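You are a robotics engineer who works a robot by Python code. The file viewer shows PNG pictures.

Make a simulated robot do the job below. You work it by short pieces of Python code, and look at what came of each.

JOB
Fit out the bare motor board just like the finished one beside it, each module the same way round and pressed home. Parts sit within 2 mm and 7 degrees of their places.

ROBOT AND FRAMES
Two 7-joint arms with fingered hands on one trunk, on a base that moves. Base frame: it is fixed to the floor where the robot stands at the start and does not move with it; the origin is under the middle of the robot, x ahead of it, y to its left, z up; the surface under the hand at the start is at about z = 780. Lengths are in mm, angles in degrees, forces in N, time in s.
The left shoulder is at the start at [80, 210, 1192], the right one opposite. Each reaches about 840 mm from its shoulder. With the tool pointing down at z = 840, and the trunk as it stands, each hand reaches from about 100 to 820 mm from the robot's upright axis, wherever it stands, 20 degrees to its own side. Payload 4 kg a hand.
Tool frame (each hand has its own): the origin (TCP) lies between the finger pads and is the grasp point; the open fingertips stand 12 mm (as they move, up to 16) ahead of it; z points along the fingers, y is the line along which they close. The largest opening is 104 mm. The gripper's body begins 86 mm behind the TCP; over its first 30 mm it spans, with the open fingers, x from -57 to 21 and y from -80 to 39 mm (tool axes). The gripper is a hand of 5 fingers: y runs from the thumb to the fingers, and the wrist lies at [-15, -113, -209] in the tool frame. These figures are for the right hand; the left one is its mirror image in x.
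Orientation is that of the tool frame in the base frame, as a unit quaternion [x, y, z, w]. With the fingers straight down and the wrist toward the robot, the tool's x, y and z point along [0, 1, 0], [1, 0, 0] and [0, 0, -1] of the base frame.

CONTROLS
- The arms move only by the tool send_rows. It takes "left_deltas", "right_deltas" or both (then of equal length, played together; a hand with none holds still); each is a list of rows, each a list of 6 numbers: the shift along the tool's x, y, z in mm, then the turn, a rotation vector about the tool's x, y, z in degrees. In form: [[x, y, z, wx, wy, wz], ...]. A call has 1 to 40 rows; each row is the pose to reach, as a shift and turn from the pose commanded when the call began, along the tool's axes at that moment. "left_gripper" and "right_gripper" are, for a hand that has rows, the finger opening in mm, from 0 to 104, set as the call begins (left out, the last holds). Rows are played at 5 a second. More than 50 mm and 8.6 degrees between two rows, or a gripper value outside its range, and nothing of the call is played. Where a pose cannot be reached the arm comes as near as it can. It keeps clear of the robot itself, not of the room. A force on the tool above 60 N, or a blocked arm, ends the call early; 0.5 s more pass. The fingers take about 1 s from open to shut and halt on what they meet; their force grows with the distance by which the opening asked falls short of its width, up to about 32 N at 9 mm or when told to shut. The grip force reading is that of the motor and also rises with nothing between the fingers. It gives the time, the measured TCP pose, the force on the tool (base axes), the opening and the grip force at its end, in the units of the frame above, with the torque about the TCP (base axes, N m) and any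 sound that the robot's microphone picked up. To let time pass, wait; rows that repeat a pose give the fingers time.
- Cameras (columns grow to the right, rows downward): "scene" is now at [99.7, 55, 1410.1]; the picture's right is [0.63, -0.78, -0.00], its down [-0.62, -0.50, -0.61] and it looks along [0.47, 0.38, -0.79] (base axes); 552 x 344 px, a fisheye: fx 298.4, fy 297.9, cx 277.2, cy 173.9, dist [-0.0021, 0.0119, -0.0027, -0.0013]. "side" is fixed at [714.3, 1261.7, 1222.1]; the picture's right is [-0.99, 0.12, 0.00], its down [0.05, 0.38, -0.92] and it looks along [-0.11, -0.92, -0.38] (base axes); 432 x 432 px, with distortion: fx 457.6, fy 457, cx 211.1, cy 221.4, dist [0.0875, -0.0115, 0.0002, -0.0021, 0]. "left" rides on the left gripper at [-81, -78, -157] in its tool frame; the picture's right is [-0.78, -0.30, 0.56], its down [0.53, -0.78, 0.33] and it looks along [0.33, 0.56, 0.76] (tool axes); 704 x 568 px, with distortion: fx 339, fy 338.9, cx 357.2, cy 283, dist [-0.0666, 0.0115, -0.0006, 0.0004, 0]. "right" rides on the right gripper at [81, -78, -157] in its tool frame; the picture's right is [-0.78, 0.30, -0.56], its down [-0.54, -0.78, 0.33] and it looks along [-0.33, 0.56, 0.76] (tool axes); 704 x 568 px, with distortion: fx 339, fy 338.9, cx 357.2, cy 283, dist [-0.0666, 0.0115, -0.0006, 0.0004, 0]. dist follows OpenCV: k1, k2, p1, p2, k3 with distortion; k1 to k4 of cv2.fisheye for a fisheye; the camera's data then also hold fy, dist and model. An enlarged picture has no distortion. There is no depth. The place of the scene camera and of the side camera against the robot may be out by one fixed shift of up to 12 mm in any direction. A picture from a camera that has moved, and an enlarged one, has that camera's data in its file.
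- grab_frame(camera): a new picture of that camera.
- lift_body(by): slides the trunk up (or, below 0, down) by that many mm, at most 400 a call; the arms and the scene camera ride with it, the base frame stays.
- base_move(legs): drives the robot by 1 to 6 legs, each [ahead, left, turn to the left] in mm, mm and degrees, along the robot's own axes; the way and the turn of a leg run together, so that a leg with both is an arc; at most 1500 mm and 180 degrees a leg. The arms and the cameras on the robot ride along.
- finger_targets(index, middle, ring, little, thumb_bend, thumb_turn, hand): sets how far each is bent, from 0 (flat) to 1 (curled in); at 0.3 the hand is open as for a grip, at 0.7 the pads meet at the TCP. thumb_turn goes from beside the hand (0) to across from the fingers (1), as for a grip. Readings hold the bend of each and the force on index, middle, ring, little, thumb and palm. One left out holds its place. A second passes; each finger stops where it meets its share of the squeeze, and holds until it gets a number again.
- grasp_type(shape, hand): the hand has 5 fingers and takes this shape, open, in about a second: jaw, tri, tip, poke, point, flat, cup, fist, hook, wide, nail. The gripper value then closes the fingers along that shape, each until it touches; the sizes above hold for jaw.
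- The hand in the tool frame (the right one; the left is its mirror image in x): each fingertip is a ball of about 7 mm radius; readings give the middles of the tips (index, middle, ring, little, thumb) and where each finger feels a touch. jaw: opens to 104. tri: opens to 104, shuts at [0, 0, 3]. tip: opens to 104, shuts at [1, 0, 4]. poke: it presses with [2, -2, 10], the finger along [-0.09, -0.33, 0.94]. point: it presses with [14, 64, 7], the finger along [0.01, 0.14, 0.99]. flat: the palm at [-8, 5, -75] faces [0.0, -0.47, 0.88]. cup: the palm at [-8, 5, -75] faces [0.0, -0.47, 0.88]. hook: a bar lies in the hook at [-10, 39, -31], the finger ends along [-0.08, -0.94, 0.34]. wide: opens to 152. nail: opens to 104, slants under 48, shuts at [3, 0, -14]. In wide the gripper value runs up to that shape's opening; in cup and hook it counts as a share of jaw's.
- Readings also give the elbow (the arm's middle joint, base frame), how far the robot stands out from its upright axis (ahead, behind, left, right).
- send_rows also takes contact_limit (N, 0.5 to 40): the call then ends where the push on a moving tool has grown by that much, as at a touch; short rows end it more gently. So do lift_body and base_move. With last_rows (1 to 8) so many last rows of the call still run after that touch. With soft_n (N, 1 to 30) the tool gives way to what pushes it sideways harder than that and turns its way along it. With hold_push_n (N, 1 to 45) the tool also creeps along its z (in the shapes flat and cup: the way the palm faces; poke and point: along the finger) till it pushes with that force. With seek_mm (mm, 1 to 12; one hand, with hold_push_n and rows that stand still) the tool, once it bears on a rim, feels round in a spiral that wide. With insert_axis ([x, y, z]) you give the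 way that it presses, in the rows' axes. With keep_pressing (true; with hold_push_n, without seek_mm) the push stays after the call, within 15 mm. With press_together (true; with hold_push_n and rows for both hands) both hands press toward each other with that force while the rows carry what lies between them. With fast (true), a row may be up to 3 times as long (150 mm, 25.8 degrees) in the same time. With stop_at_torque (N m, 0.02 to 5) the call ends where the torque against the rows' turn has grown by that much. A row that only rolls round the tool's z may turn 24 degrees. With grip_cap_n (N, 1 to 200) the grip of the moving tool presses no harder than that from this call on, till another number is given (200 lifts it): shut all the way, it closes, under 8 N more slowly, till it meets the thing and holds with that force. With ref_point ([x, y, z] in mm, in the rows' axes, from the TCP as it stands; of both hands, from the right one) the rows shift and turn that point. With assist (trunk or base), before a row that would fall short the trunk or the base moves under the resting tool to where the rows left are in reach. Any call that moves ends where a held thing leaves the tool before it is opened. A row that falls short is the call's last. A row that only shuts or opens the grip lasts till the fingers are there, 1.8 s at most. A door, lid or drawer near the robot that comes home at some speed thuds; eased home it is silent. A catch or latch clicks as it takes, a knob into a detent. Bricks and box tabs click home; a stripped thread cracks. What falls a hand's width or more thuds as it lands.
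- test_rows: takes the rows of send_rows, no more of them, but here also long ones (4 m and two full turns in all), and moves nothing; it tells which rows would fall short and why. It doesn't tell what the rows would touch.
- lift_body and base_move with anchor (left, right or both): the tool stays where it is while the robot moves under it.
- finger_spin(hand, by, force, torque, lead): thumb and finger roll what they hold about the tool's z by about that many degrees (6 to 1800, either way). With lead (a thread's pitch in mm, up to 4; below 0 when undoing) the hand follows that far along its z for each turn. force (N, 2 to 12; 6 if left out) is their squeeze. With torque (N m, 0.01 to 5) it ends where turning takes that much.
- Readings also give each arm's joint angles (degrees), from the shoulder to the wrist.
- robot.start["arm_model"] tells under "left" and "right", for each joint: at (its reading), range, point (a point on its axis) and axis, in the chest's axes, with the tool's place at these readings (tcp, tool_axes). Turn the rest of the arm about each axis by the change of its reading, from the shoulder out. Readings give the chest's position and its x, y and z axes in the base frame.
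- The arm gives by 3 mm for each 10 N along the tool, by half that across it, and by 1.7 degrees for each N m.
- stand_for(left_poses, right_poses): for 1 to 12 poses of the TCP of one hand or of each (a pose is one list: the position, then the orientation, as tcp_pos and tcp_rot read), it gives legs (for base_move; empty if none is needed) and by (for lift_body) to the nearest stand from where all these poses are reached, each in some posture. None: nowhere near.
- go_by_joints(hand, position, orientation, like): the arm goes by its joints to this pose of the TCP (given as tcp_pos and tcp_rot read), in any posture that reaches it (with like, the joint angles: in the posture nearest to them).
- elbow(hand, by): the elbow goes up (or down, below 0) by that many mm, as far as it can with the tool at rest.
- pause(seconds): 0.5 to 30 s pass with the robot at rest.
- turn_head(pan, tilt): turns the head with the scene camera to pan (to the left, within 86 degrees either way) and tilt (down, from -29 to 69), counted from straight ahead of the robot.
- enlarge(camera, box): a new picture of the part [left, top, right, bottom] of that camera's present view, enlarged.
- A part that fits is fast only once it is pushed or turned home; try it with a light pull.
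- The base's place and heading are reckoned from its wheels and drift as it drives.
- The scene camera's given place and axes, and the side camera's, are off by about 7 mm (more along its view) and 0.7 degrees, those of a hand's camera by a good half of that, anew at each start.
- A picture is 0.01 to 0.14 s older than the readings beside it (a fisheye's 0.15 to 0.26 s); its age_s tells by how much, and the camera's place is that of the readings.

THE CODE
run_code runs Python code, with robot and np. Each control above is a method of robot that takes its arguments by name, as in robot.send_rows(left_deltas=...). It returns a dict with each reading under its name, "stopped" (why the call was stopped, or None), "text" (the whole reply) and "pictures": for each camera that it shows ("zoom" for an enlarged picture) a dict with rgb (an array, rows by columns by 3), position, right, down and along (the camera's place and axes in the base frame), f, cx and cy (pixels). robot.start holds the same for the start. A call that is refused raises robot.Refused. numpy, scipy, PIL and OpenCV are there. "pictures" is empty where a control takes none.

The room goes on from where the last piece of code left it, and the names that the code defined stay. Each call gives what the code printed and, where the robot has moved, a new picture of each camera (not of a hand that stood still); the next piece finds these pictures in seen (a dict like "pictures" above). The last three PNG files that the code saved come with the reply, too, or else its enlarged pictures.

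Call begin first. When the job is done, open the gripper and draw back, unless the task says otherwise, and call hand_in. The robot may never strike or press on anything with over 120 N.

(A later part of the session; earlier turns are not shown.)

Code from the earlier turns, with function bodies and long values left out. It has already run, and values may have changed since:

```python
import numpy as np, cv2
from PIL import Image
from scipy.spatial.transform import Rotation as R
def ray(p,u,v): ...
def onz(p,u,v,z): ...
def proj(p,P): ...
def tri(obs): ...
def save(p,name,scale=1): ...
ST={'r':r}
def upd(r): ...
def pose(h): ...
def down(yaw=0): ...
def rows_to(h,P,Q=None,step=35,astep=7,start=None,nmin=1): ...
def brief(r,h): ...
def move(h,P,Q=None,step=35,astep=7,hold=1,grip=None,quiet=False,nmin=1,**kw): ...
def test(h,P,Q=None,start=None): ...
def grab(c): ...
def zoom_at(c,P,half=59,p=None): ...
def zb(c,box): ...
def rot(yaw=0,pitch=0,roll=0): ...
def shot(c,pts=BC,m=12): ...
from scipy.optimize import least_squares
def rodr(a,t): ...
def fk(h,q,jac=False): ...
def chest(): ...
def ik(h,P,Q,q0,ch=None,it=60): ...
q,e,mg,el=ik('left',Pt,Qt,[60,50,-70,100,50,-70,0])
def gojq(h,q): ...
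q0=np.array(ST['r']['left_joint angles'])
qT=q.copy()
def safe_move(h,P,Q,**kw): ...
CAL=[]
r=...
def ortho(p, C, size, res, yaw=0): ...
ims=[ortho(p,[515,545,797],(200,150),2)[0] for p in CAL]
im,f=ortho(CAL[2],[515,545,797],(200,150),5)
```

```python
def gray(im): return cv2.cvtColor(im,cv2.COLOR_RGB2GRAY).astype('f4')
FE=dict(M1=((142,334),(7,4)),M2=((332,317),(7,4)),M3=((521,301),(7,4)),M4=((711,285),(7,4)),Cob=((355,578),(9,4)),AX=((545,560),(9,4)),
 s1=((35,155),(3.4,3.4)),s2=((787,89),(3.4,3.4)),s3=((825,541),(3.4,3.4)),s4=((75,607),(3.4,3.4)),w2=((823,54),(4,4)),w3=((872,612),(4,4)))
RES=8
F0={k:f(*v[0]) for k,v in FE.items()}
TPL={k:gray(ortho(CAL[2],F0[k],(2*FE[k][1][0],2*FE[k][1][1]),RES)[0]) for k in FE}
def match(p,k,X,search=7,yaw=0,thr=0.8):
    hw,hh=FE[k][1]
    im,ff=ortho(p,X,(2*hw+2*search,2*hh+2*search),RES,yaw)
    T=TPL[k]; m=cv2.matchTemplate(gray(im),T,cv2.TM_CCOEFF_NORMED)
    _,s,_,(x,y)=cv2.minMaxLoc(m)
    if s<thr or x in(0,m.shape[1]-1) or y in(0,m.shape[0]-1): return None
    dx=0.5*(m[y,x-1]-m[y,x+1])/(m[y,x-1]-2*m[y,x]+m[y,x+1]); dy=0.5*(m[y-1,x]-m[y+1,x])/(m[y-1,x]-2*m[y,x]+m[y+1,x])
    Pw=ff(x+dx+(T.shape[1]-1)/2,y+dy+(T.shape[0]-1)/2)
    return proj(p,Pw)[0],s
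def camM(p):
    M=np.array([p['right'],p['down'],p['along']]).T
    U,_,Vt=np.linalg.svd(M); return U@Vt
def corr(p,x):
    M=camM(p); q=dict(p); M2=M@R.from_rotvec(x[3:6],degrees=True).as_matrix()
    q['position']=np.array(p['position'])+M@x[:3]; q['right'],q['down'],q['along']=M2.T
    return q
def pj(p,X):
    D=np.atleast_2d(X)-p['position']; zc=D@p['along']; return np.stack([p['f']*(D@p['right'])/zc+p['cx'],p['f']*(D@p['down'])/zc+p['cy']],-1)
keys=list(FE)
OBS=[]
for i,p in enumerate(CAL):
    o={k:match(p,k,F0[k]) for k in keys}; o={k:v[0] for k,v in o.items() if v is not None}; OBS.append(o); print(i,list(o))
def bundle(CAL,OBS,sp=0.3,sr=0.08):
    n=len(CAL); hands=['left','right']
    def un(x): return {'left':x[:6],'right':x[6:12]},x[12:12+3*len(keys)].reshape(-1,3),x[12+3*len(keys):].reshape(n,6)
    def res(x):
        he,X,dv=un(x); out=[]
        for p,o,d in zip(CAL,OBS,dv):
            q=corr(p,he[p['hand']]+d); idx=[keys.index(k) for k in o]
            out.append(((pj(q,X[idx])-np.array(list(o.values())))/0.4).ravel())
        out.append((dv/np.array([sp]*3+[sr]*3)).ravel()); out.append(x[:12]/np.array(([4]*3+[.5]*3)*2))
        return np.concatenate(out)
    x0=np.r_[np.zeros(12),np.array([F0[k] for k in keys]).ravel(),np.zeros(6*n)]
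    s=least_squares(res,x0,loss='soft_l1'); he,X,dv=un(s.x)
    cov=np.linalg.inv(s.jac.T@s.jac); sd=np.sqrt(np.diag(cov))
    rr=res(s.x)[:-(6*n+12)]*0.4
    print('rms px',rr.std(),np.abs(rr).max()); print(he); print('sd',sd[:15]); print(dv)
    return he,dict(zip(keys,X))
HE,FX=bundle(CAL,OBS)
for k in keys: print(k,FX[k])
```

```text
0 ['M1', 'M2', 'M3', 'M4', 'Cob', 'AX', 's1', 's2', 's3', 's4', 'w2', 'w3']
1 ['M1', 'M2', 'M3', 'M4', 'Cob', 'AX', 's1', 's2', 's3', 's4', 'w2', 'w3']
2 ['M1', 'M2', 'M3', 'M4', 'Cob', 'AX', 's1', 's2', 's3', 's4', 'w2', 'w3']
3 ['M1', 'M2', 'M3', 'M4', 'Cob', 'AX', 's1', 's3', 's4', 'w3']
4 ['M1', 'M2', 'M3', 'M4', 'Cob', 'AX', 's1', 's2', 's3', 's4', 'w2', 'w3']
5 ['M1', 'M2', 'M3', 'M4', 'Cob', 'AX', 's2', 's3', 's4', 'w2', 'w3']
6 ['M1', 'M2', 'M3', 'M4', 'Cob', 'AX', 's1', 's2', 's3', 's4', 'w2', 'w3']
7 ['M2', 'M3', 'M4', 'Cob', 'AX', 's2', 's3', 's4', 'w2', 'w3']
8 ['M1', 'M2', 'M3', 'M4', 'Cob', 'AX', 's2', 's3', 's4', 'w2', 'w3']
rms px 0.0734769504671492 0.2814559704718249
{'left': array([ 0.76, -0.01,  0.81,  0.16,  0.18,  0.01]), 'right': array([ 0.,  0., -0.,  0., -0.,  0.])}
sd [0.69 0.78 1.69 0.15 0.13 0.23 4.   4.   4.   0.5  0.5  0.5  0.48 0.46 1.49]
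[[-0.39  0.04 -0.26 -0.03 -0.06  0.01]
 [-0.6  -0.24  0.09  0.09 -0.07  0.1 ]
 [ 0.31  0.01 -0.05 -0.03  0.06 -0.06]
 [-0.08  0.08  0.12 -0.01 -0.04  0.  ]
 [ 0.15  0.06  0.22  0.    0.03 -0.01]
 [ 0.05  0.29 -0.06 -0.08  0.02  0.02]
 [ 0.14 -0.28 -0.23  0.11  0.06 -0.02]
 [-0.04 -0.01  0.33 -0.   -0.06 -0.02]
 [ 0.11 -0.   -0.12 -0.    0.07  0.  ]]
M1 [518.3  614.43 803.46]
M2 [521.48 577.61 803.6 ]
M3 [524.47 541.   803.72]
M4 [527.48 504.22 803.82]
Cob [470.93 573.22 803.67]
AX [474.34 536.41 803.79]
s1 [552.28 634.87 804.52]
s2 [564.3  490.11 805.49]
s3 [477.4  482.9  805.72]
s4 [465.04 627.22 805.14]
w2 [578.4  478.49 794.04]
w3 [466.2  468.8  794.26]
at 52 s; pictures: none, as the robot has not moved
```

```python
def cal(p,h=None):
    h=h or p.get('hand'); return corr(p,HE[h])
def loc(p,h=None,search=4,verbose=True,sp=1.0,sr=0.3):
    q=cal(p,h)
    o={k:match(q,k,FX[k],search) for k in keys}; o={k:v[0] for k,v in o.items() if v is not None}
    if len(o)<1:
        print('no features'); return q
    X=np.array([FX[k] for k in o]); U=np.array(list(o.values()))
    sc=max(1,q['f']/900)
    s=least_squares(lambda x: np.r_[((pj(corr(q,x),X)-U)/(0.25*sc)).ravel(),x/np.array([sp]*3+[sr]*3)],np.zeros(6),loss='soft_l1')
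    q2=corr(q,s.x)
    if verbose: print('loc',list(o),'dx',s.x,'res',np.abs(pj(q2,X)-U).max().round(2))
    return q2
# rebuild templates at the right height with corrected camera
q=cal(CAL[2]); X=np.array([FX[k] for k in OBS[2]]);U=np.array(list(OBS[2].values()))
q=corr(q,least_squares(lambda x:(pj(corr(q,x),X)-U).ravel(),np.zeros(6)).x)
TPL={k:gray(ortho(q,FX[k],(2*FE[k][1][0],2*FE[k][1][1]),RES)[0]) for k in FE}
CL=[loc(p) for p in CAL]
BY=np.degrees(np.arctan2(*((FX['s1']-FX['s4']+FX['s2']-FX['s3'])[[1,0]]))); BY2=np.degrees(np.arctan2(*((FX['M1']-FX['M4'])[[1,0]])))-90
print('board yaw',BY,BY2)
for z in np.arange(809,815.1,0.5):
    s=[]
    for C in ([538,541.5],[490,592],[497,520]):
        g=[gray(ortho(CL[i],C+[z],(16,16),8,BY)[0]) for i in (0,1,2,5,6,8)]
        g=[np.clip(x,0,50) for x in g]
        g=[x-cv2.GaussianBlur(x,(0,0),6) for x in g]; g=[x/x.std() for x in g]
        s.append(np.mean(g,0).std())
    print(z,np.round(s,3))
```

```text
loc ['M1', 'M2', 'M3', 'M4', 'Cob', 'AX', 's1', 's2', 's3', 's4', 'w2', 'w3'] dx [-0.53 -0.07 -0.28 -0.05 -0.04  0.01] res 0.21
loc ['M1', 'M2', 'M3', 'M4', 'Cob', 'AX', 's1', 's2', 's3', 's4', 'w2', 'w3'] dx [-0.94 -0.66  0.2   0.    0.01  0.13] res 0.19
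loc ['M1', 'M2', 'M3', 'M4', 'Cob', 'AX', 's1', 's2', 's3', 's4', 'w2', 'w3'] dx [ 0.52 -0.09 -0.05 -0.05  0.02 -0.05] res 0.03
loc ['M1', 'M2', 'M3', 'M4', 'Cob', 'AX', 's1', 's3', 's4', 'w3'] dx [-0.03  0.22  0.1   0.02 -0.05 -0.01] res 0.1
loc ['M1', 'M2', 'M3', 'M4', 'Cob', 'AX', 's1', 's2', 's3', 's4', 'w2', 'w3'] dx [ 0.26  0.32  0.26  0.05  0.01 -0.02] res 0.21
loc ['M1', 'M2', 'M3', 'M4', 'Cob', 'AX', 's2', 's3', 's4', 'w2', 'w3'] dx [ 0.01  0.44 -0.05 -0.05  0.03  0.  ] res 0.3
loc ['M1', 'M2', 'M3', 'M4', 'Cob', 'AX', 's1', 's2', 's3', 's4', 'w2', 'w3'] dx [ 0.37 -0.35 -0.36  0.11  0.    0.  ] res 0.26
loc ['M2', 'M3', 'M4', 'Cob', 'AX', 's1', 's2', 's3', 's4', 'w2', 'w3'] dx [ 0.15 -0.18  0.3  -0.04 -0.1  -0.01] res 0.37
loc ['M1', 'M2', 'M3', 'M4', 'Cob', 'AX', 's2', 's3', 's4', 'w2', 'w3'] dx [ 0.1  -0.19 -0.05 -0.04  0.08  0.02] res 0.34
board yaw 4.874482938084953 4.761027150423644
809.0 [0.53 0.49 0.44]
809.5 [0.61 0.56 0.54]
810.0 [0.69 0.64 0.65]
810.5 [0.78 0.71 0.74]
811.0 [0.85 0.76 0.81]
811.5 [0.9  0.79 0.85]
812.0 [0.92 0.79 0.86]
812.5 [0.9  0.76 0.83]
813.0 [0.85 0.71 0.77]
813.5 [0.78 0.65 0.7 ]
814.0 [0.7  0.59 0.62]
814.5 [0.62 0.52 0.55]
815.0 [0.56 0.47 0.49]
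at 52 s; pictures: none, as the robot has not moved
```

```python
BY=4.8; ZS=812.0
BO=np.mean([FX[k] for k in('s1','s2','s3','s4')],0); BO[2]=ZS
ex=np.array([np.cos(np.radians(BY)),np.sin(np.radians(BY)),0]); ey=np.array([-ex[1],ex[0],0]); ez=np.array([0,0,1.])
def B(a,b,c=0): return BO+a*ex+b*ey+c*ez
def toB(P): d=np.array(P)-BO; return np.array([d@ex,d@ey,d[2]])
for k in keys: print(k,toB(FX[k]))
st=np.median([ortho(q,BO,(160,100),8,BY)[0] for q in CL],0)
im=(255*(st/255)**0.5).astype('u1'); Image.fromarray(im).save('a.png')
```

```text
M1 [ 8.19 55.16 -8.54]
M2 [ 8.28 18.2  -8.4 ]
M3 [  8.2  -18.52  -8.28]
M4 [  8.12 -55.43  -8.18]
Cob [-42.46  18.06  -8.33]
AX [-42.15 -18.91  -8.21]
s1 [43.76 72.69 -7.48]
s2 [ 43.63 -72.57  -6.51]
s3 [-43.57 -72.48  -6.28]
s4 [-43.81  72.37  -6.86]
w2 [ 56.7  -85.33 -17.96]
w3 [-55.91 -85.6  -17.74]
at 52 s; pictures: a.png
```

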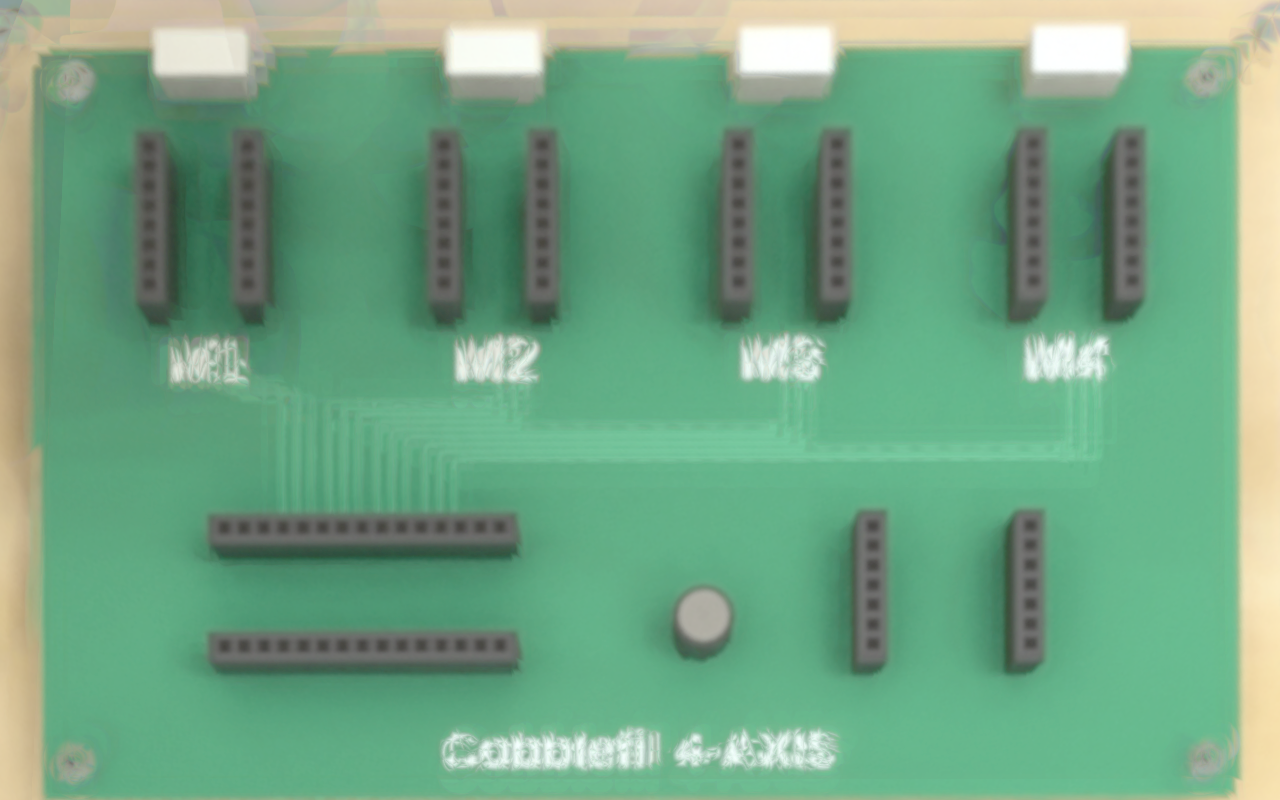

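```python
SOCK=dict(blue=(23.1,55.2),yellow=(23.2,18.35),red=(23.3,-18.5),green=(23.4,-55.4),mcu=(-23.35,34.65),radio=(-23.1,-39.05))
def zs(c,P,mm=25):
    p=grab(c); p['hand']=c; q=cal(p) if c in HE else p
    d=(np.array(P)-q['position'])@q['along']; half=max(mm*q['f']/d, 47 if c in HE else 30)
    u,v=proj(q,P)[0]; H,W=p['rgb'].shape[:2]
    b=[max(0,u-half),max(0,v-half),min(W,u+half),min(H,v+half)]
    z=zb(c,b); z['hand']=c
    return cal(z) if c in HE else z
G=[];RD=[]
for P,Q in [([470,570,880],rot(0)),([470,500,880],rot(-50)),([420,470,880],rot(-90))]:
    r=safe_move('left',P,Q,hold=2)
    if r is None: continue
    G.append(zs('left',[403,512,795])); RD.append(zs('left',[397,403,800]))
Image.fromarray(np.vstack([np.hstack([cv2.resize(x['rgb'],(470,380)) for x in L]) for L in (G,RD)])).save('a.png')
```

```text
left t 53.4 pos [471.5 569.5 878.1] ypr [-0.49  0.08  0.08] F [-0.3, -0.4, 0.0] w 10.5 gf 0.1 stop None
left t 55.5 pos [468.6 500.8 880.1] ypr [-49.87  -0.04  -0.11] F [-1.2, -1.0, 0.9] w 10.5 gf 0.1 stop None
left t 57.3 pos [419.  469.2 879.4] ypr [-89.77  -0.11   0.11] F [0.2, -0.3, 0.5] w 10.5 gf 0.1 stop None
at 57 s; pictures: scene, left, side, a.png
```

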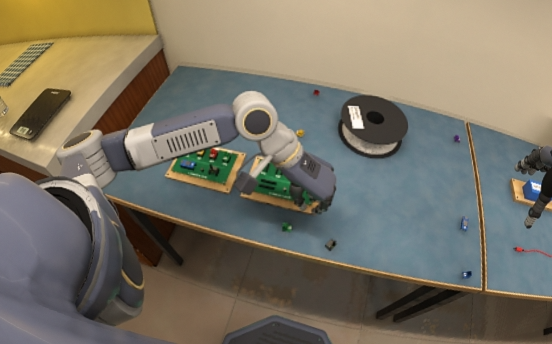

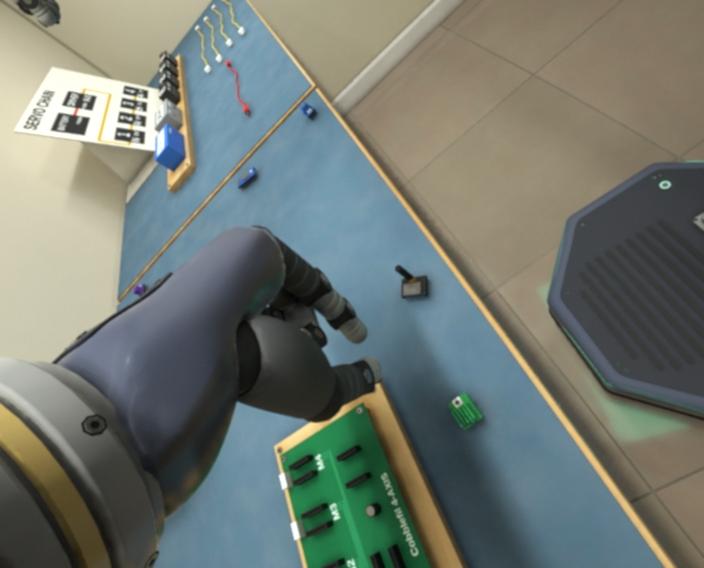

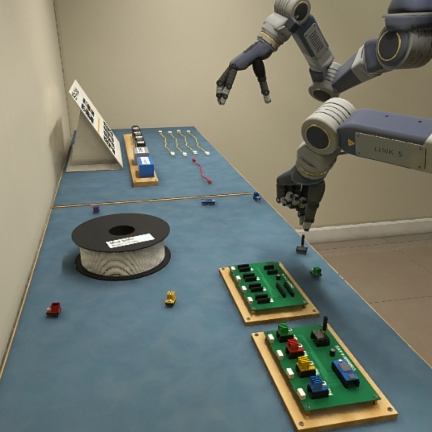

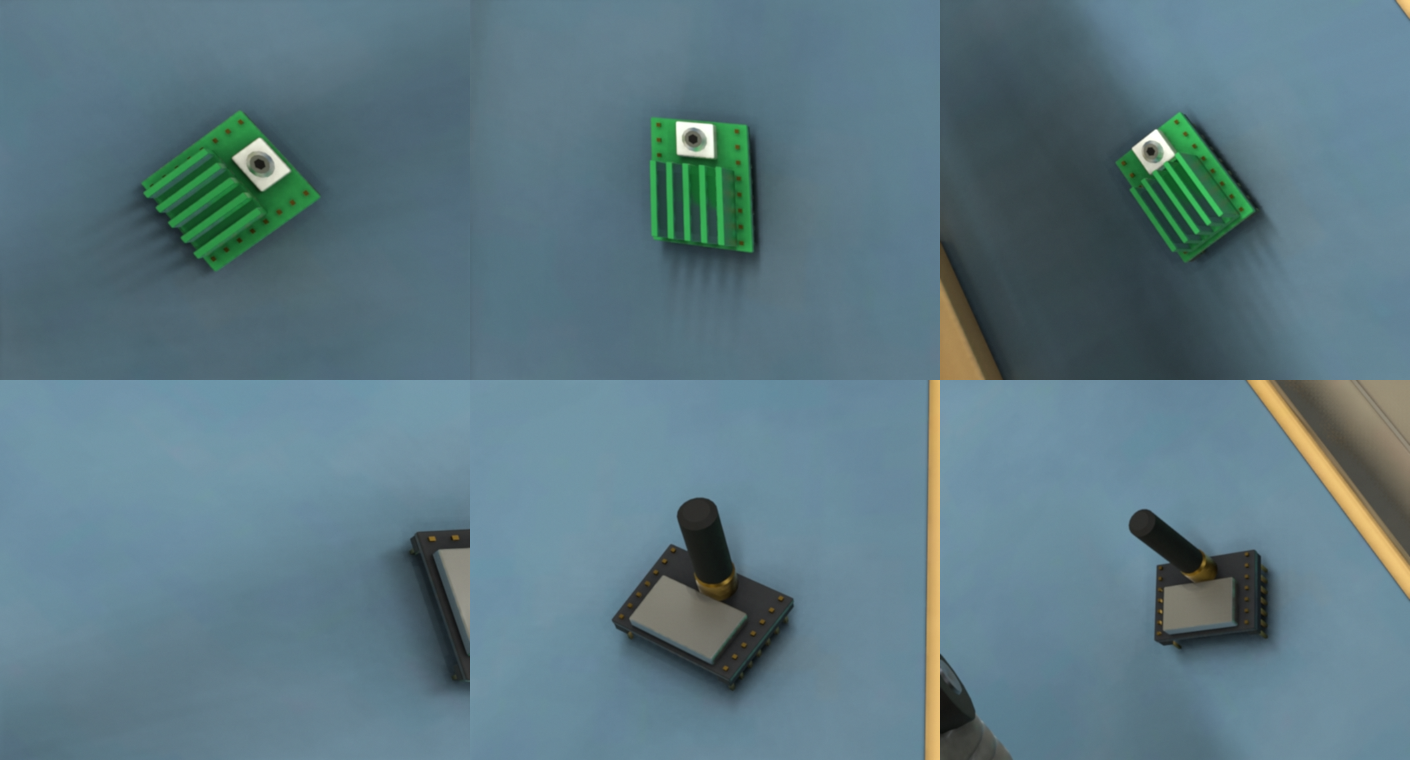

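```python
r=move('left',[450,600,950],rot(-60)); r=safe_move('left',[480,830,980],rot(-30))
r=upd(robot.grasp_type(shape='tip',hand='right'))
r=safe_move('right',[500,300,1000],rot(20),grip=15)
print(r['right_joint angles'])
CALR=[]
for P,Q in [([540,460,920],rot(0)),([550,490,900],rot(30)),([540,510,900],rot(60)),([510,530,900],rot(95)),([530,510,900],rot(60,15,0)),([520,480,900],rot(45,0,-20)),([550,470,900],rot(30,-15,0)),([530,490,880],rot(0,0,15))]:
    r=safe_move('right',P,Q,hold=2)
    if r is None: continue
    print('   ',r['right_joint angles'])
    CALR.append(shot('right'))
```

```text
left t 58.9 pos [451.7 600.3 952.7] ypr [-60.2    0.02  -0.36] F [0.1, -0.8, -0.3] w 10.5 gf 0.0 stop None
left t 61.4 pos [480.8 829.4 979.8] ypr [-30.1    0.26  -0.02] F [0.0, 0.4, 0.6] w 10.5 gf 0.0 stop None
right t 65.2 pos [ 498.   299.6 1002.2] ypr [19.95 -0.07  0.09] F [0.5, 0.0, -0.4] w 16.6 gf 0.1 stop None
[41.6, 68.5, -70.0, 114.8, 51.0, -89.0, 40.9]
right t 67.0 pos [542.6 459.7 919.5] ypr [ 0.16  0.08 -0.08] F [0.1, -0.1, 0.9] w 16.6 gf 0.0 stop None
    [3.8, 66.5, -77.1, 86.0, 29.1, -90.8, 74.1]
right t 68.5 pos [551.7 488.1 898.8] ypr [29.59 -0.16  0.04] F [0.5, 0.7, 0.1] w 16.6 gf 0.1 stop None
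    [8.5, 66.0, -79.3, 83.0, 39.1, -69.2, 44.9]
right t 70.3 pos [536.8 510.7 902.5] ypr [60.09 -0.06  0.22] F [-0.5, 1.1, -0.6] w 16.6 gf 0.0 stop None
    [9.3, 67.4, -78.0, 76.8, 62.2, -58.6, 4.9]
right t 72.3 pos [510.  528.7 898.1] ypr [95.16  0.34 -0.02] F [-0.5, -0.6, -0.7] w 16.6 gf 0.1 stop None
    [3.0, 68.1, -72.6, 63.9, 86.9, -66.3, -42.4]
right t 74.1 pos [530.8 511.9 900.5] ypr [ 60.78   7.28 -13.22] F [-0.2, -0.2, 0.3] w 16.6 gf 0.0 stop None
    [-0.9, 76.1, -80.9, 64.6, 71.4, -70.0, 4.8]
right t 75.5 pos [521.3 479.4 899.8] ypr [ 42.99 -13.88 -14.24] F [0.4, 0.4, 0.4] w 16.6 gf 0.1 stop None
    [6.8, 74.8, -93.9, 91.5, 35.0, -71.4, 42.6]
right t 76.8 pos [548.6 470.6 900.3] ypr [ 30.8  -13.03   7.58] F [-0.3, -0.2, -0.6] w 16.6 gf 0.1 stop None
    [20.1, 63.6, -91.0, 95.7, 21.5, -58.0, 58.0]
right t 78.3 pos [529.5 489.5 879.2] ypr [ 0.2   0.35 14.78] F [-0.4, 1.3, 0.6] w 16.6 gf 0.2 stop None
    [9.6, 57.2, -80.0, 89.3, 24.1, -75.8, 81.6]
at 78 s; pictures: scene, right, left, side, 143_zoom.png, 147_zoom.png, 151_zoom.png
```

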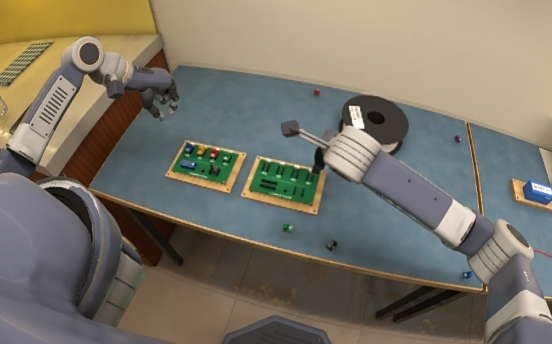

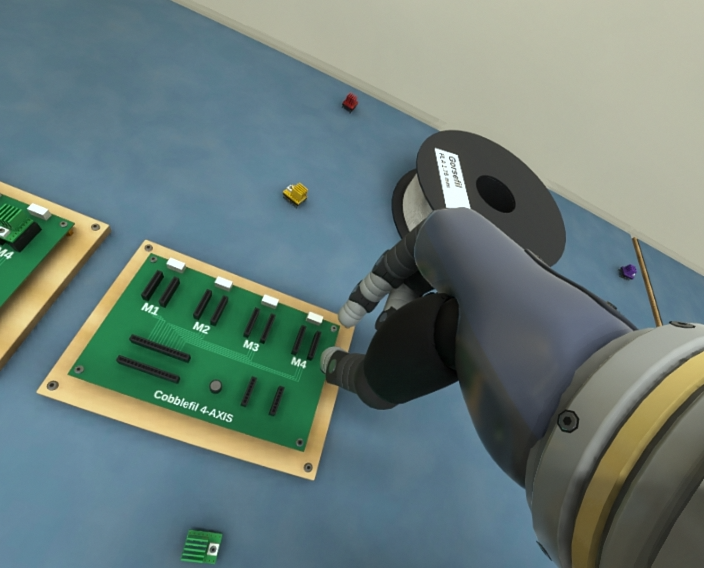

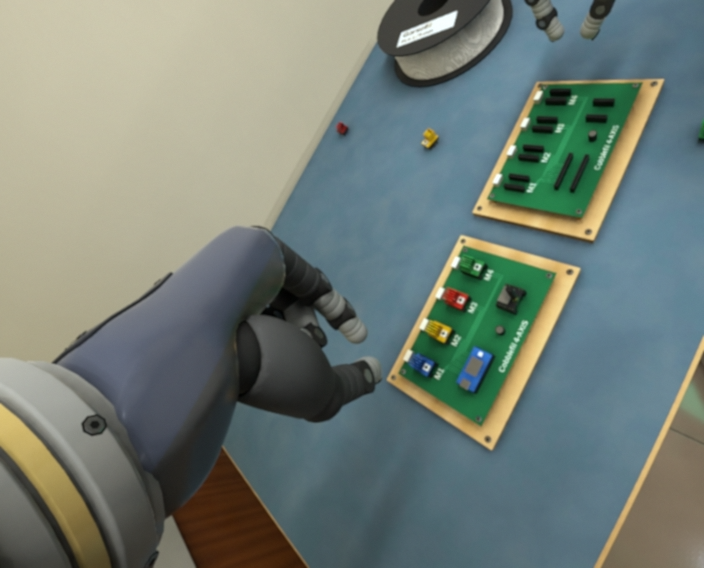

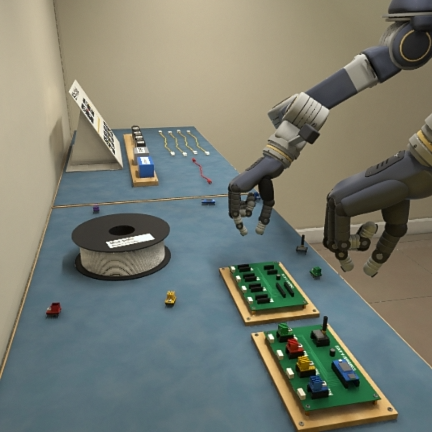

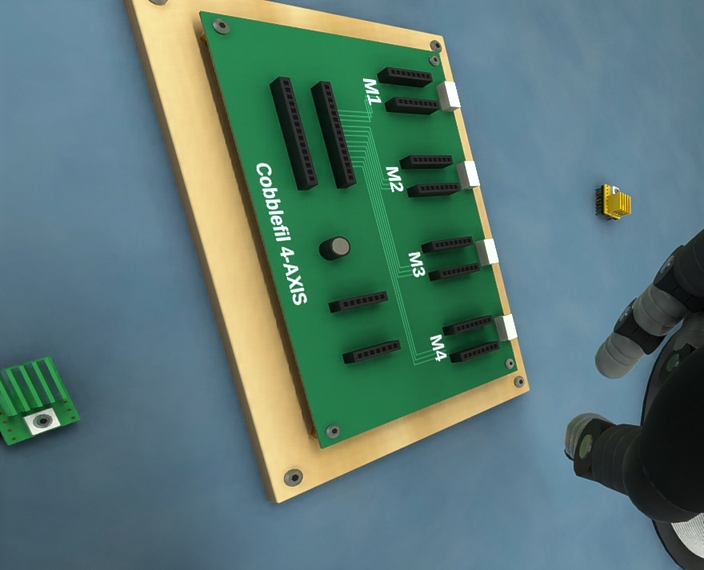

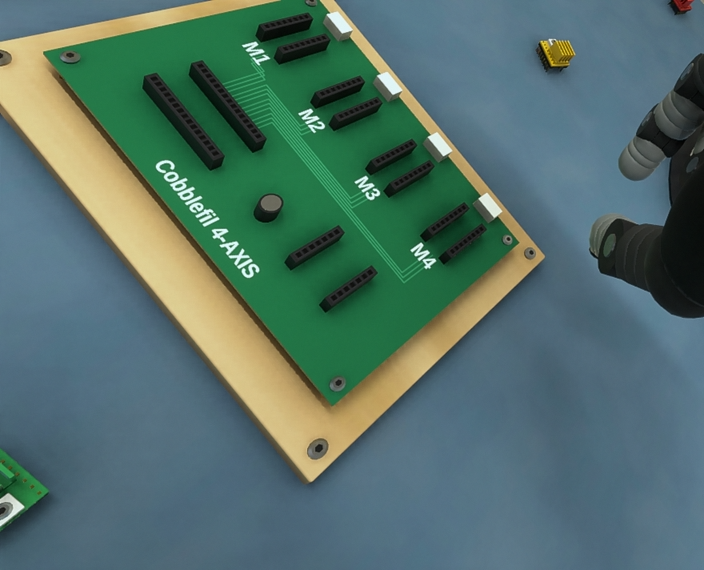

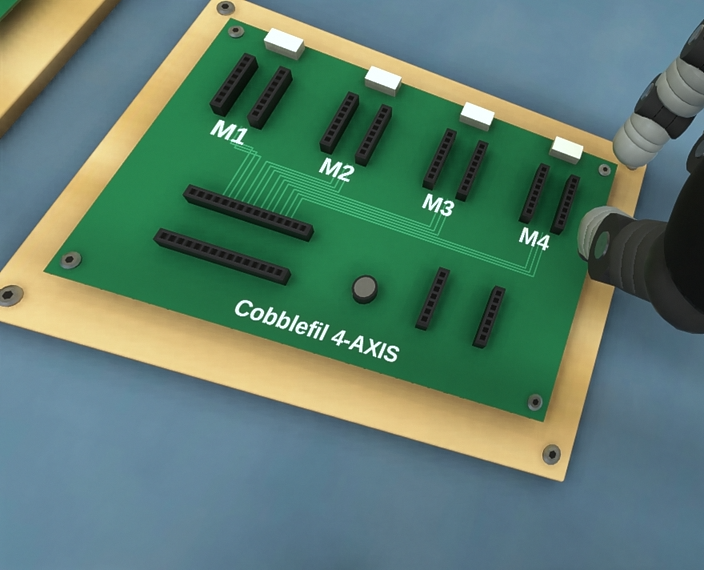

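```python
OBSL=[{k:v[0] for k,v in {k:match(q,k,FX[k],3) for k in keys}.items() if v is not None} for q in CL]
OBSR=[{k:v[0] for k,v in {k:match(q,k,FX[k],10) for k in keys}.items() if v is not None} for q in CALR]
print([len(o) for o in OBSR])
F0old=F0; F0=FX
HE2,FX2=bundle(CAL+CALR,OBSL+OBSR)
for k in keys: print(k,FX2[k],FX2[k]-FX[k])
```

```text
[10, 11, 10, 8, 9, 11, 9, 10]
rms px 0.0912423954264317 0.3467659751386236
{'left': array([ 0.12, -1.65, -4.53,  0.26,  0.28,  0.25]), 'right': array([ 5.3 ,  4.43, -5.22, -0.21,  0.1 , -0.16])}
sd [0.55 0.55 1.07 0.12 0.1  0.16 0.65 0.59 1.05 0.13 0.11 0.16 0.38 0.45 0.93]
[[-0.77  0.04 -0.69 -0.04 -0.07  0.01]
 [-0.41 -0.15  0.18  0.06 -0.06  0.12]
 [ 0.25 -0.03  0.06 -0.02  0.06 -0.07]
 [-0.12 -0.1   0.45  0.07 -0.07 -0.01]
 [ 0.09  0.04 -0.01  0.01  0.02  0.  ]
 [ 0.06  0.82 -0.26 -0.08  0.02  0.04]
 [-0.02 -0.1  -0.07  0.07  0.03  0.01]
 [ 0.14  0.21  0.48 -0.11 -0.02 -0.02]
 [ 0.22 -0.25 -0.24  0.03  0.08 -0.05]
 [-0.01 -0.15 -0.67  0.05 -0.05 -0.  ]
 [ 0.03  0.35 -0.11 -0.08 -0.01 -0.06]
 [ 0.18 -0.26  0.15  0.12  0.12 -0.  ]
 [-0.33  0.21  0.27 -0.07 -0.14 -0.01]
 [ 0.16  0.03 -0.14 -0.01  0.05  0.03]
 [ 0.01 -0.36  0.51  0.11  0.02  0.02]
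 [-0.61  0.01  0.01 -0.   -0.08  0.  ]
 [ 0.23  0.16 -0.14 -0.08  0.07  0.  ]]
M1 [519.26 615.16 800.52] [ 0.96  0.73 -2.94]
M2 [522.35 577.19 800.59] [ 0.87 -0.42 -3.01]
M3 [525.26 539.43 800.63] [ 0.79 -1.58 -3.09]
M4 [528.22 501.45 800.6 ] [ 0.74 -2.77 -3.22]
Cob [470.21 572.89 800.64] [-0.72 -0.33 -3.04]
AX [473.54 534.9  800.7 ] [-0.8  -1.5  -3.09]
s1 [554.39 636.08 801.49] [ 2.11  1.21 -3.04]
s2 [566.23 486.67 802.08] [ 1.93 -3.44 -3.41]
s3 [476.4  479.64 802.52] [-0.99 -3.27 -3.19]
s4 [464.39 628.63 802.18] [-0.65  1.41 -2.96]
w2 [580.75 474.57 790.27] [ 2.36 -3.91 -3.77]
w3 [464.83 465.08 790.54] [-1.37 -3.71 -3.72]
at 78 s; pictures: none, as the robot has not moved
```

```python
def refit(q,o):
    X=np.array([FX[k] for k in o]);U=np.array(list(o.values()))
    return corr(q,least_squares(lambda x:np.r_[(pj(corr(q,x),X)-U).ravel()/0.2,x/np.array([1]*3+[.3]*3)],np.zeros(6)).x)
ALL=CAL+CALR; OB=OBSL+OBSR
for it in range(2):
    HE,FX=HE2,FX2; F0=FX
    q=refit(cal(CAL[0]),OB[0])
    TPL={k:gray(ortho(q,FX[k],(2*FE[k][1][0],2*FE[k][1][1]),RES)[0]) for k in FE}
    CL=[refit(cal(p),o) for p,o in zip(ALL,OB)]
    OB=[{k:v[0] for k,v in {k:match(q,k,FX[k],2) for k in keys}.items() if v is not None} for q in CL]
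    import io,contextlib
    with contextlib.redirect_stdout(io.StringIO()) as so: HE2,FX2=bundle(ALL,OB,sp=0.4,sr=0.08)
    print('\n'.join(so.getvalue().split('\n')[:3]))
HE,FX=HE2,FX2
CL=[refit(cal(p),o) for p,o in zip(ALL,OB)]
BY=np.degrees(np.arctan2(*((FX['s1']-FX['s2']+FX['s4']-FX['s3'])[[1,0]])))-90
print(BY)
best=[]
for z in np.arange(807,811.1,0.25):
    s=[]
    for C in ([540,540],[490,592],[497,520]):
        g=[gray(ortho(CL[i],C+[z],(16,16),8,BY)[0]) for i in (0,2,5,6,8,10,11,12,14,15,16)]
        g=[np.clip(x,0,50) for x in g]
        g=[x-cv2.GaussianBlur(x,(0,0),6) for x in g]; g=[x/(x.std()+1e-6) for x in g]
        s.append(np.mean(g,0).std())
    best.append((np.mean(s),z))
ZS=max(best)[1]; print('ZS',ZS)
BO=np.mean([FX[k] for k in('s1','s2','s3','s4')],0); BO[2]=ZS
ex=np.array([np.cos(np.radians(BY)),np.sin(np.radians(BY)),0]); ey=np.array([-ex[1],ex[0],0])
print(BO)
for k in keys: print(k,toB(FX[k]))
st=np.median([ortho(q,BO,(160,100),8,BY)[0] for q in CL[9:]],0)
im=(255*(st/255)**0.5).astype('u1')
SOCK=dict(blue=(24,57),yellow=(24,19),red=(24,-19),green=(24,-57),mcu=(-24,35.7),radio=(-24,-40.3))
def holes(n):
    a,b=SOCK[n]
    if n=='mcu': return [(a+s*7.62,b+(i-7)*2.54) for s in(-1,1) for i in range(15)]
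    if n=='radio': return [(a+(i-3)*2.54,b+s*10.16) for s in(-1,1) for i in range(7)]
    return [(a+(i-3.5)*2.54,b+s*6.35) for s in(-1,1) for i in range(8)]
gs=gray(st.astype('u1'))
for n in SOCK:
    H=np.array(holes(n)); bestv=[]
    for da in np.arange(-1,1.01,.05):
        for db in np.arange(-1,1.01,.05):
            u=(639.5-(H[:,1]+db)*8).astype('f4'); v=(399.5-(H[:,0]+da)*8).astype('f4')
            bestv.append((cv2.remap(cv2.GaussianBlur(gs,(0,0),3) if not bestv else gb,u[None],v[None],cv2.INTER_LINEAR).mean(),da,db))
            if len(bestv)==1: gb=cv2.GaussianBlur(gs,(0,0),3)
    _,da,db=min(bestv); SOCK[n]=(SOCK[n][0]+da,SOCK[n][1]+db); print(n,np.round(SOCK[n],2),B(*SOCK[n]))
    for a,b in holes(n): cv2.circle(im,(int(round(639.5-b*8)),int(round(399.5-a*8))),2,(255,0,0),-1)
Image.fromarray(im).save('a.png')
```

```text
rms px 0.07746884961805522 0.39848625299848095
{'left': array([ 0.21, -1.53, -4.52,  0.27,  0.26,  0.22]), 'right': array([ 5.23,  4.42, -5.19, -0.2 ,  0.1 , -0.18])}
sd [0.61 0.57 1.19 0.12 0.1  0.16 0.68 0.6  1.16 0.13 0.11 0.16 0.41 0.51 1.03]
rms px 0.07810619993111796 0.4383606309091377
{'left': array([ 0.2 , -1.53, -4.53,  0.27,  0.26,  0.22]), 'right': array([ 5.23,  4.42, -5.19, -0.2 ,  0.1 , -0.18])}
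sd [0.61 0.57 1.19 0.12 0.1  0.16 0.68 0.6  1.16 0.13 0.11 0.16 0.41 0.51 1.03]
4.616240607512779
ZS 809.0
[515.32 557.77 809.  ]
M1 [ 8.51 56.97 -8.58]
M2 [ 8.56 18.89 -8.5 ]
M3 [  8.43 -18.99  -8.46]
M4 [  8.36 -57.11  -8.47]
Cob [-43.74  18.71  -8.44]
AX [-43.48 -19.4   -8.38]
s1 [45.04 74.92 -7.2 ]
s2 [ 45.03 -74.98  -6.9 ]
s3 [-45.03 -74.69  -6.64]
s4 [-45.04  74.75  -6.92]
w2 [ 58.5  -88.13 -18.63]
w3 [-57.73 -88.38 -18.44]
blue [24.05 56.95] [534.71 616.47 809.  ]
yellow [24.1  18.95] [537.82 578.6  809.  ]
red [ 24.15 -19.05] [540.93 540.72 809.  ]
green [ 24.25 -57.05] [544.09 502.85 809.  ]
mcu [-23.95  35.9 ] [488.56 591.62 809.  ]
radio [-23.85 -40.1 ] [494.78 515.88 809.  ]
at 78 s; pictures: a.png
```

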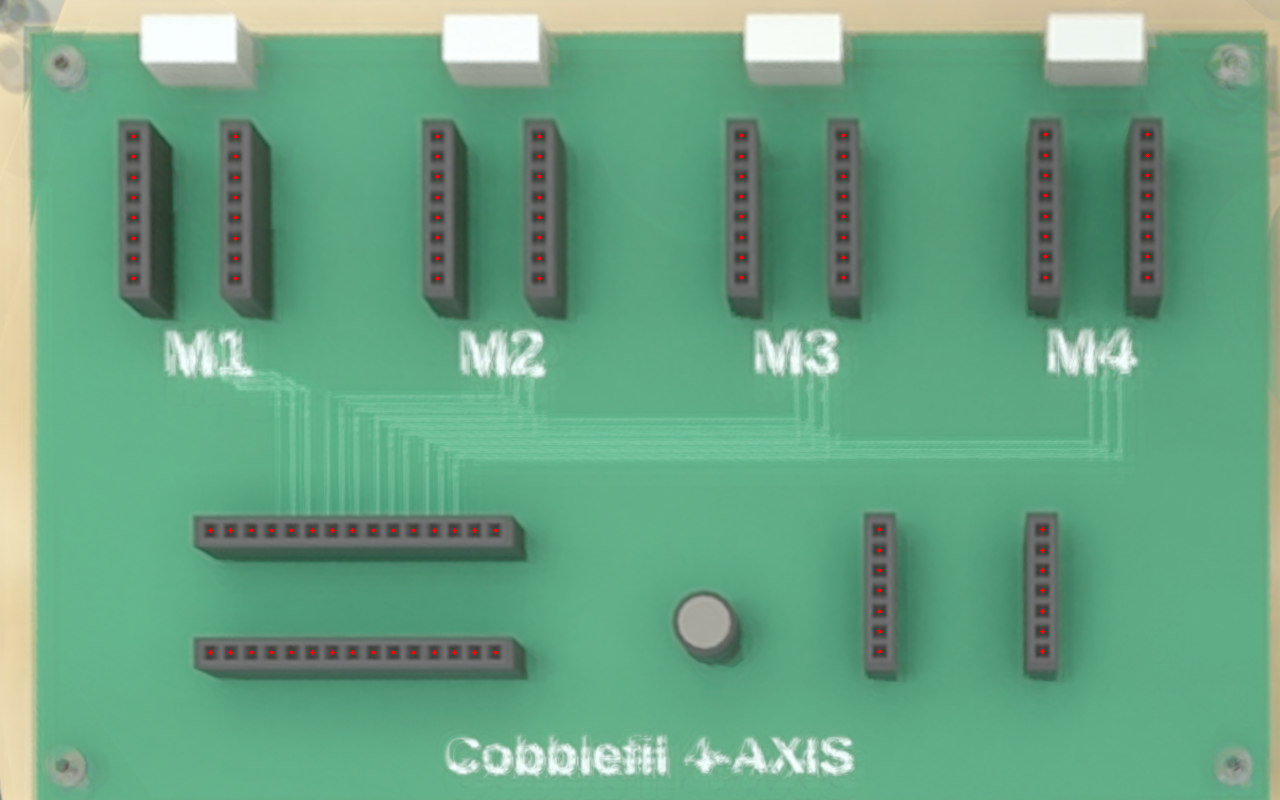

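```python
def recal(q,old,h):  # undo old correction, apply present
    M2=camM(q); M=M2@R.from_rotvec(old[3:],degrees=True).inv().as_matrix(); p=dict(q); p['position']=q['position']-M@old[:3]; p['right'],p['down'],p['along']=M.T
    return cal(p,h)
old=np.array([0.76,-0.01,0.81,0.16,0.18,0.01])
G=[recal(q,old,'left') for q in G]; RD=[recal(q,old,'left') for q in RD]
for P,Q in [([420,380,870],rot(45)),([380,270,860],rot(70))]:
    r=safe_move('right',P,Q,hold=2)
    if r is None: continue
    G.append(zs('right',[403,512,790],20)); RD.append(zs('right',[397,403,797],25))
Image.fromarray(np.vstack([np.hstack([x['rgb'] for x in L[-2:]]) for L in (G,RD)])).save('a.png')
```

```text
right t 80.3 pos [422.9 380.7 868.5] ypr [45.08 -0.04  0.11] F [0.0, 0.1, 0.0] w 16.6 gf 0.0 stop None
right t 81.7 pos [379.5 269.3 860.9] ypr [69.96 -0.45 -0.08] F [1.5, -1.4, -1.1] w 16.6 gf 0.0 stop None
at 82 s; pictures: scene, right, side, a.png
```

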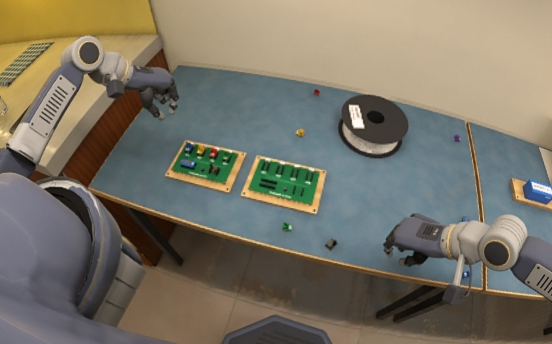

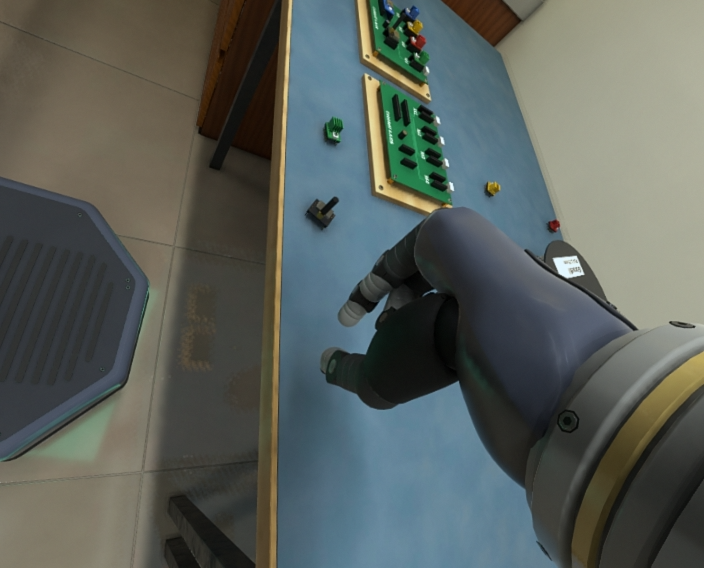

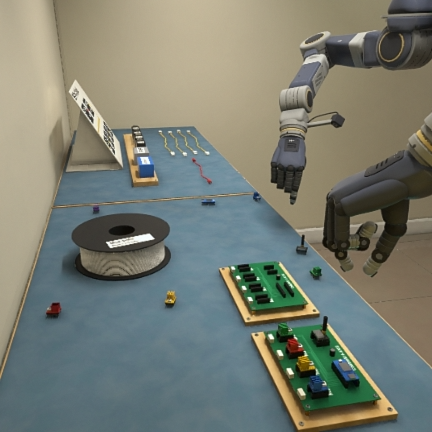

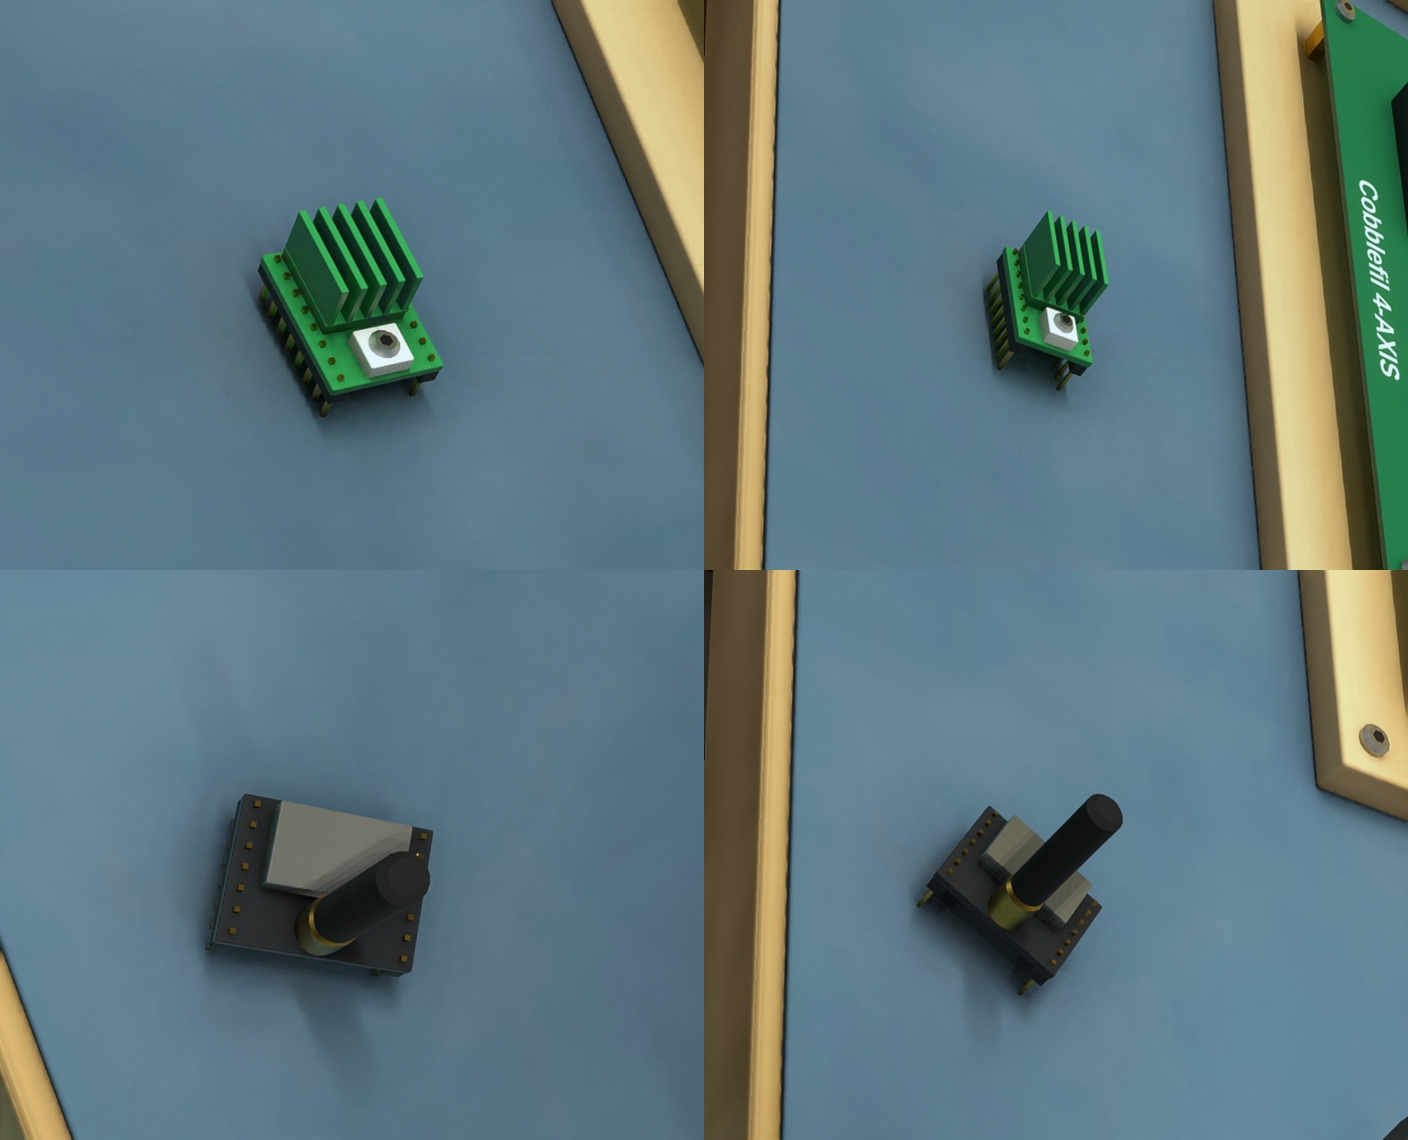

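```python
s=1.499
pts=dict(A=[(3,330,393),(4,311,342),(0,320*s,197*s),(1,277*s,125*s),(2,242*s,112*s)],Bc=[(3,443,366),(4,387,366),(0,240*s,110*s),(1,181*s,117*s),(2,175*s,164*s)],C=[(3,262,255),(4,302,247),(0,216*s,272*s),(1,284*s,252*s),(2,316*s,210*s)],
 h1=[(3,302,211),(4,345,211),(0,198*s,259*s),(1,253*s,246*s)],h2=[(3,381,198),(4,397,232),(0,143*s,191*s),(1,181*s,237*s)],h3=[(3,423,277),(4,404,284),(0,205*s,149*s),(1,180*s,161*s)],h4=[(3,341,294),(4,349,264),(0,262*s,214*s),(1,252*s,167*s)],
 p1=[(3,360,329),(0,261*s,191*s),(1,243*s,158*s)],p2=[(3,397,323),(0,233*s,160*s),(1,207*s,155*s)],p3=[(3,413,361),(0,262*s,138*s),(1,206*s,121*s)],p4=[(3,374,368),(0,290*s,169*s),(1,242*s,123*s)],pin=[(3,324,416),(4,295,370)])
T={}
for k,v in pts.items():
    T[k],e=tri([(G[i],u,w) for i,u,w in v]); print(k,T[k],np.round(e,1))
c=(T['Bc']+T['C'])/2; xx=T['A']-T['C']; xx[2]=0; L=np.linalg.norm(xx); xx/=L; yy=np.array([-xx[1],xx[0],0]); print(c,np.degrees(np.arctan2(xx[1],xx[0])),L)
for k in T: print(k,np.array([(T[k]-c)@xx,(T[k]-c)@yy,T[k][2]-c[2]]))
print('radio')
pr=dict(a=[(3,214,943-570),(4,231,872-570),(1,323*s,(599-380)*s),(2,317*s,(550-380)*s)],b=[(3,411,972-570),(4,351,975-570),(1,201*s,(544-380)*s),(2,217*s,(565-380)*s)],c=[(3,433,830-570),(4,397,905-570),(1,143*s,(620-380)*s),(2,215*s,(639-380)*s)],d=[(3,245,794-570),(4,286,806-570),(1,260*s,(680-380)*s),(2,319*s,(629-380)*s)],
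 ant=[(3,403,878-570),(4,400,813-570),(1,227*s,(515-380)*s),(2,202*s,(523-380)*s)],s1=[(3,282,800-570),(4,312,815-570),(1,241*s,(661-380)*s),(2,295*s,(623-380)*s)],s2=[(3,267,883-570),(4,283,851-570),(1,277*s,(616-380)*s),(2,293*s,(577-380)*s)])
TR={}
for k,v in pr.items():
    TR[k],e=tri([(RD[i],u,w) for i,u,w in v]); print(k,TR[k],np.round(e,1))
c2=np.mean([TR[k] for k in 'abcd'],0); x2=TR['a']+TR['b']-TR['c']-TR['d']; x2[2]=0; x2/=np.linalg.norm(x2); y2=np.array([-x2[1],x2[0],0]); print(c2,np.degrees(np.arctan2(x2[1],x2[0])))
for k in TR: print(k,np.array([(TR[k]-c2)@x2,(TR[k]-c2)@y2,TR[k][2]-c2[2]]))
```

```text
A [396.96 499.91 785.48] [0.2 0.4 1.2 0.9 0.2]
Bc [412.61 502.98 786.07] [0.1 0.3 1.3 0.8 0.6]
C [392.92 519.91 786.63] [0.5 0.5 1.2 0.6 0.4]
h1 [395.48 519.63 798.04] [0.5 0.4 1.4 0.6]
h2 [406.47 521.84 797.8 ] [0.2 0.3 1.  0.6]
h3 [408.51 509.97 797.96] [0.3 0.2 1.2 0.8]
h4 [397.42 507.77 797.73] [0.4 0.3 1.1 0.8]
p1 [400.49 506.47 791.85] [0.9 1.2 0.5]
p2 [406.05 507.67 790.95] [0.7 1.3 0.8]
p3 [407.14 502.14 790.38] [0.4 1.1 0.9]
p4 [401.51 500.99 791.01] [0.4 1.  0.7]
pin [398.52 501.12 776.72] [0.1 0.1]
[402.76 511.45 786.35] -78.56878491292468 20.40411084500126
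A [10.15 -7.97 -0.87]
Bc [10.25  7.97 -0.28]
C [-10.25  -7.97   0.28]
h1 [-9.46 -5.52 11.69]
h2 [-9.45  5.69 11.45]
h3 [ 2.58  5.34 11.62]
h4 [ 2.54 -5.96 11.38]
p1 [ 4.43 -3.22  5.5 ]
p2 [4.36 2.47 4.6 ]
p3 [10.    2.45  4.03]
p4 [10.   -3.3   4.66]
pin [ 9.28 -6.2  -9.63]
radio
a [381.49 399.54 786.81] [0.4 0.4 0.7 0.5]
b [402.53 389.17 787.32] [0.3 0.3 0.5 0.3]
c [410.19 405.12 787.46] [0.2 0.4 0.5 0.2]
d [389.47 415.64 786.63] [0.3 0.3 0.6 0.9]
ant [393.58 397.38 816.45] [0.1 0.4 0.5 0.2]
s1 [392.5  413.29 789.83] [0.2 0.2 0.5 0.7]
s2 [387.99 404.22 790.28] [0.4 0.3 0.3 0.3]
[395.92 402.37 787.06] -116.01148739164955
a [  8.87 -11.73  -0.24]
b [ 8.96 11.73  0.26]
c [-8.74 11.62  0.41]
d [ -9.1  -11.62  -0.43]
ant [ 5.5   0.09 29.4 ]
s1 [-8.32 -7.87  2.77]
s2 [ 1.82 -7.94  3.22]
at 82 s; pictures: none, as the robot has not moved
```

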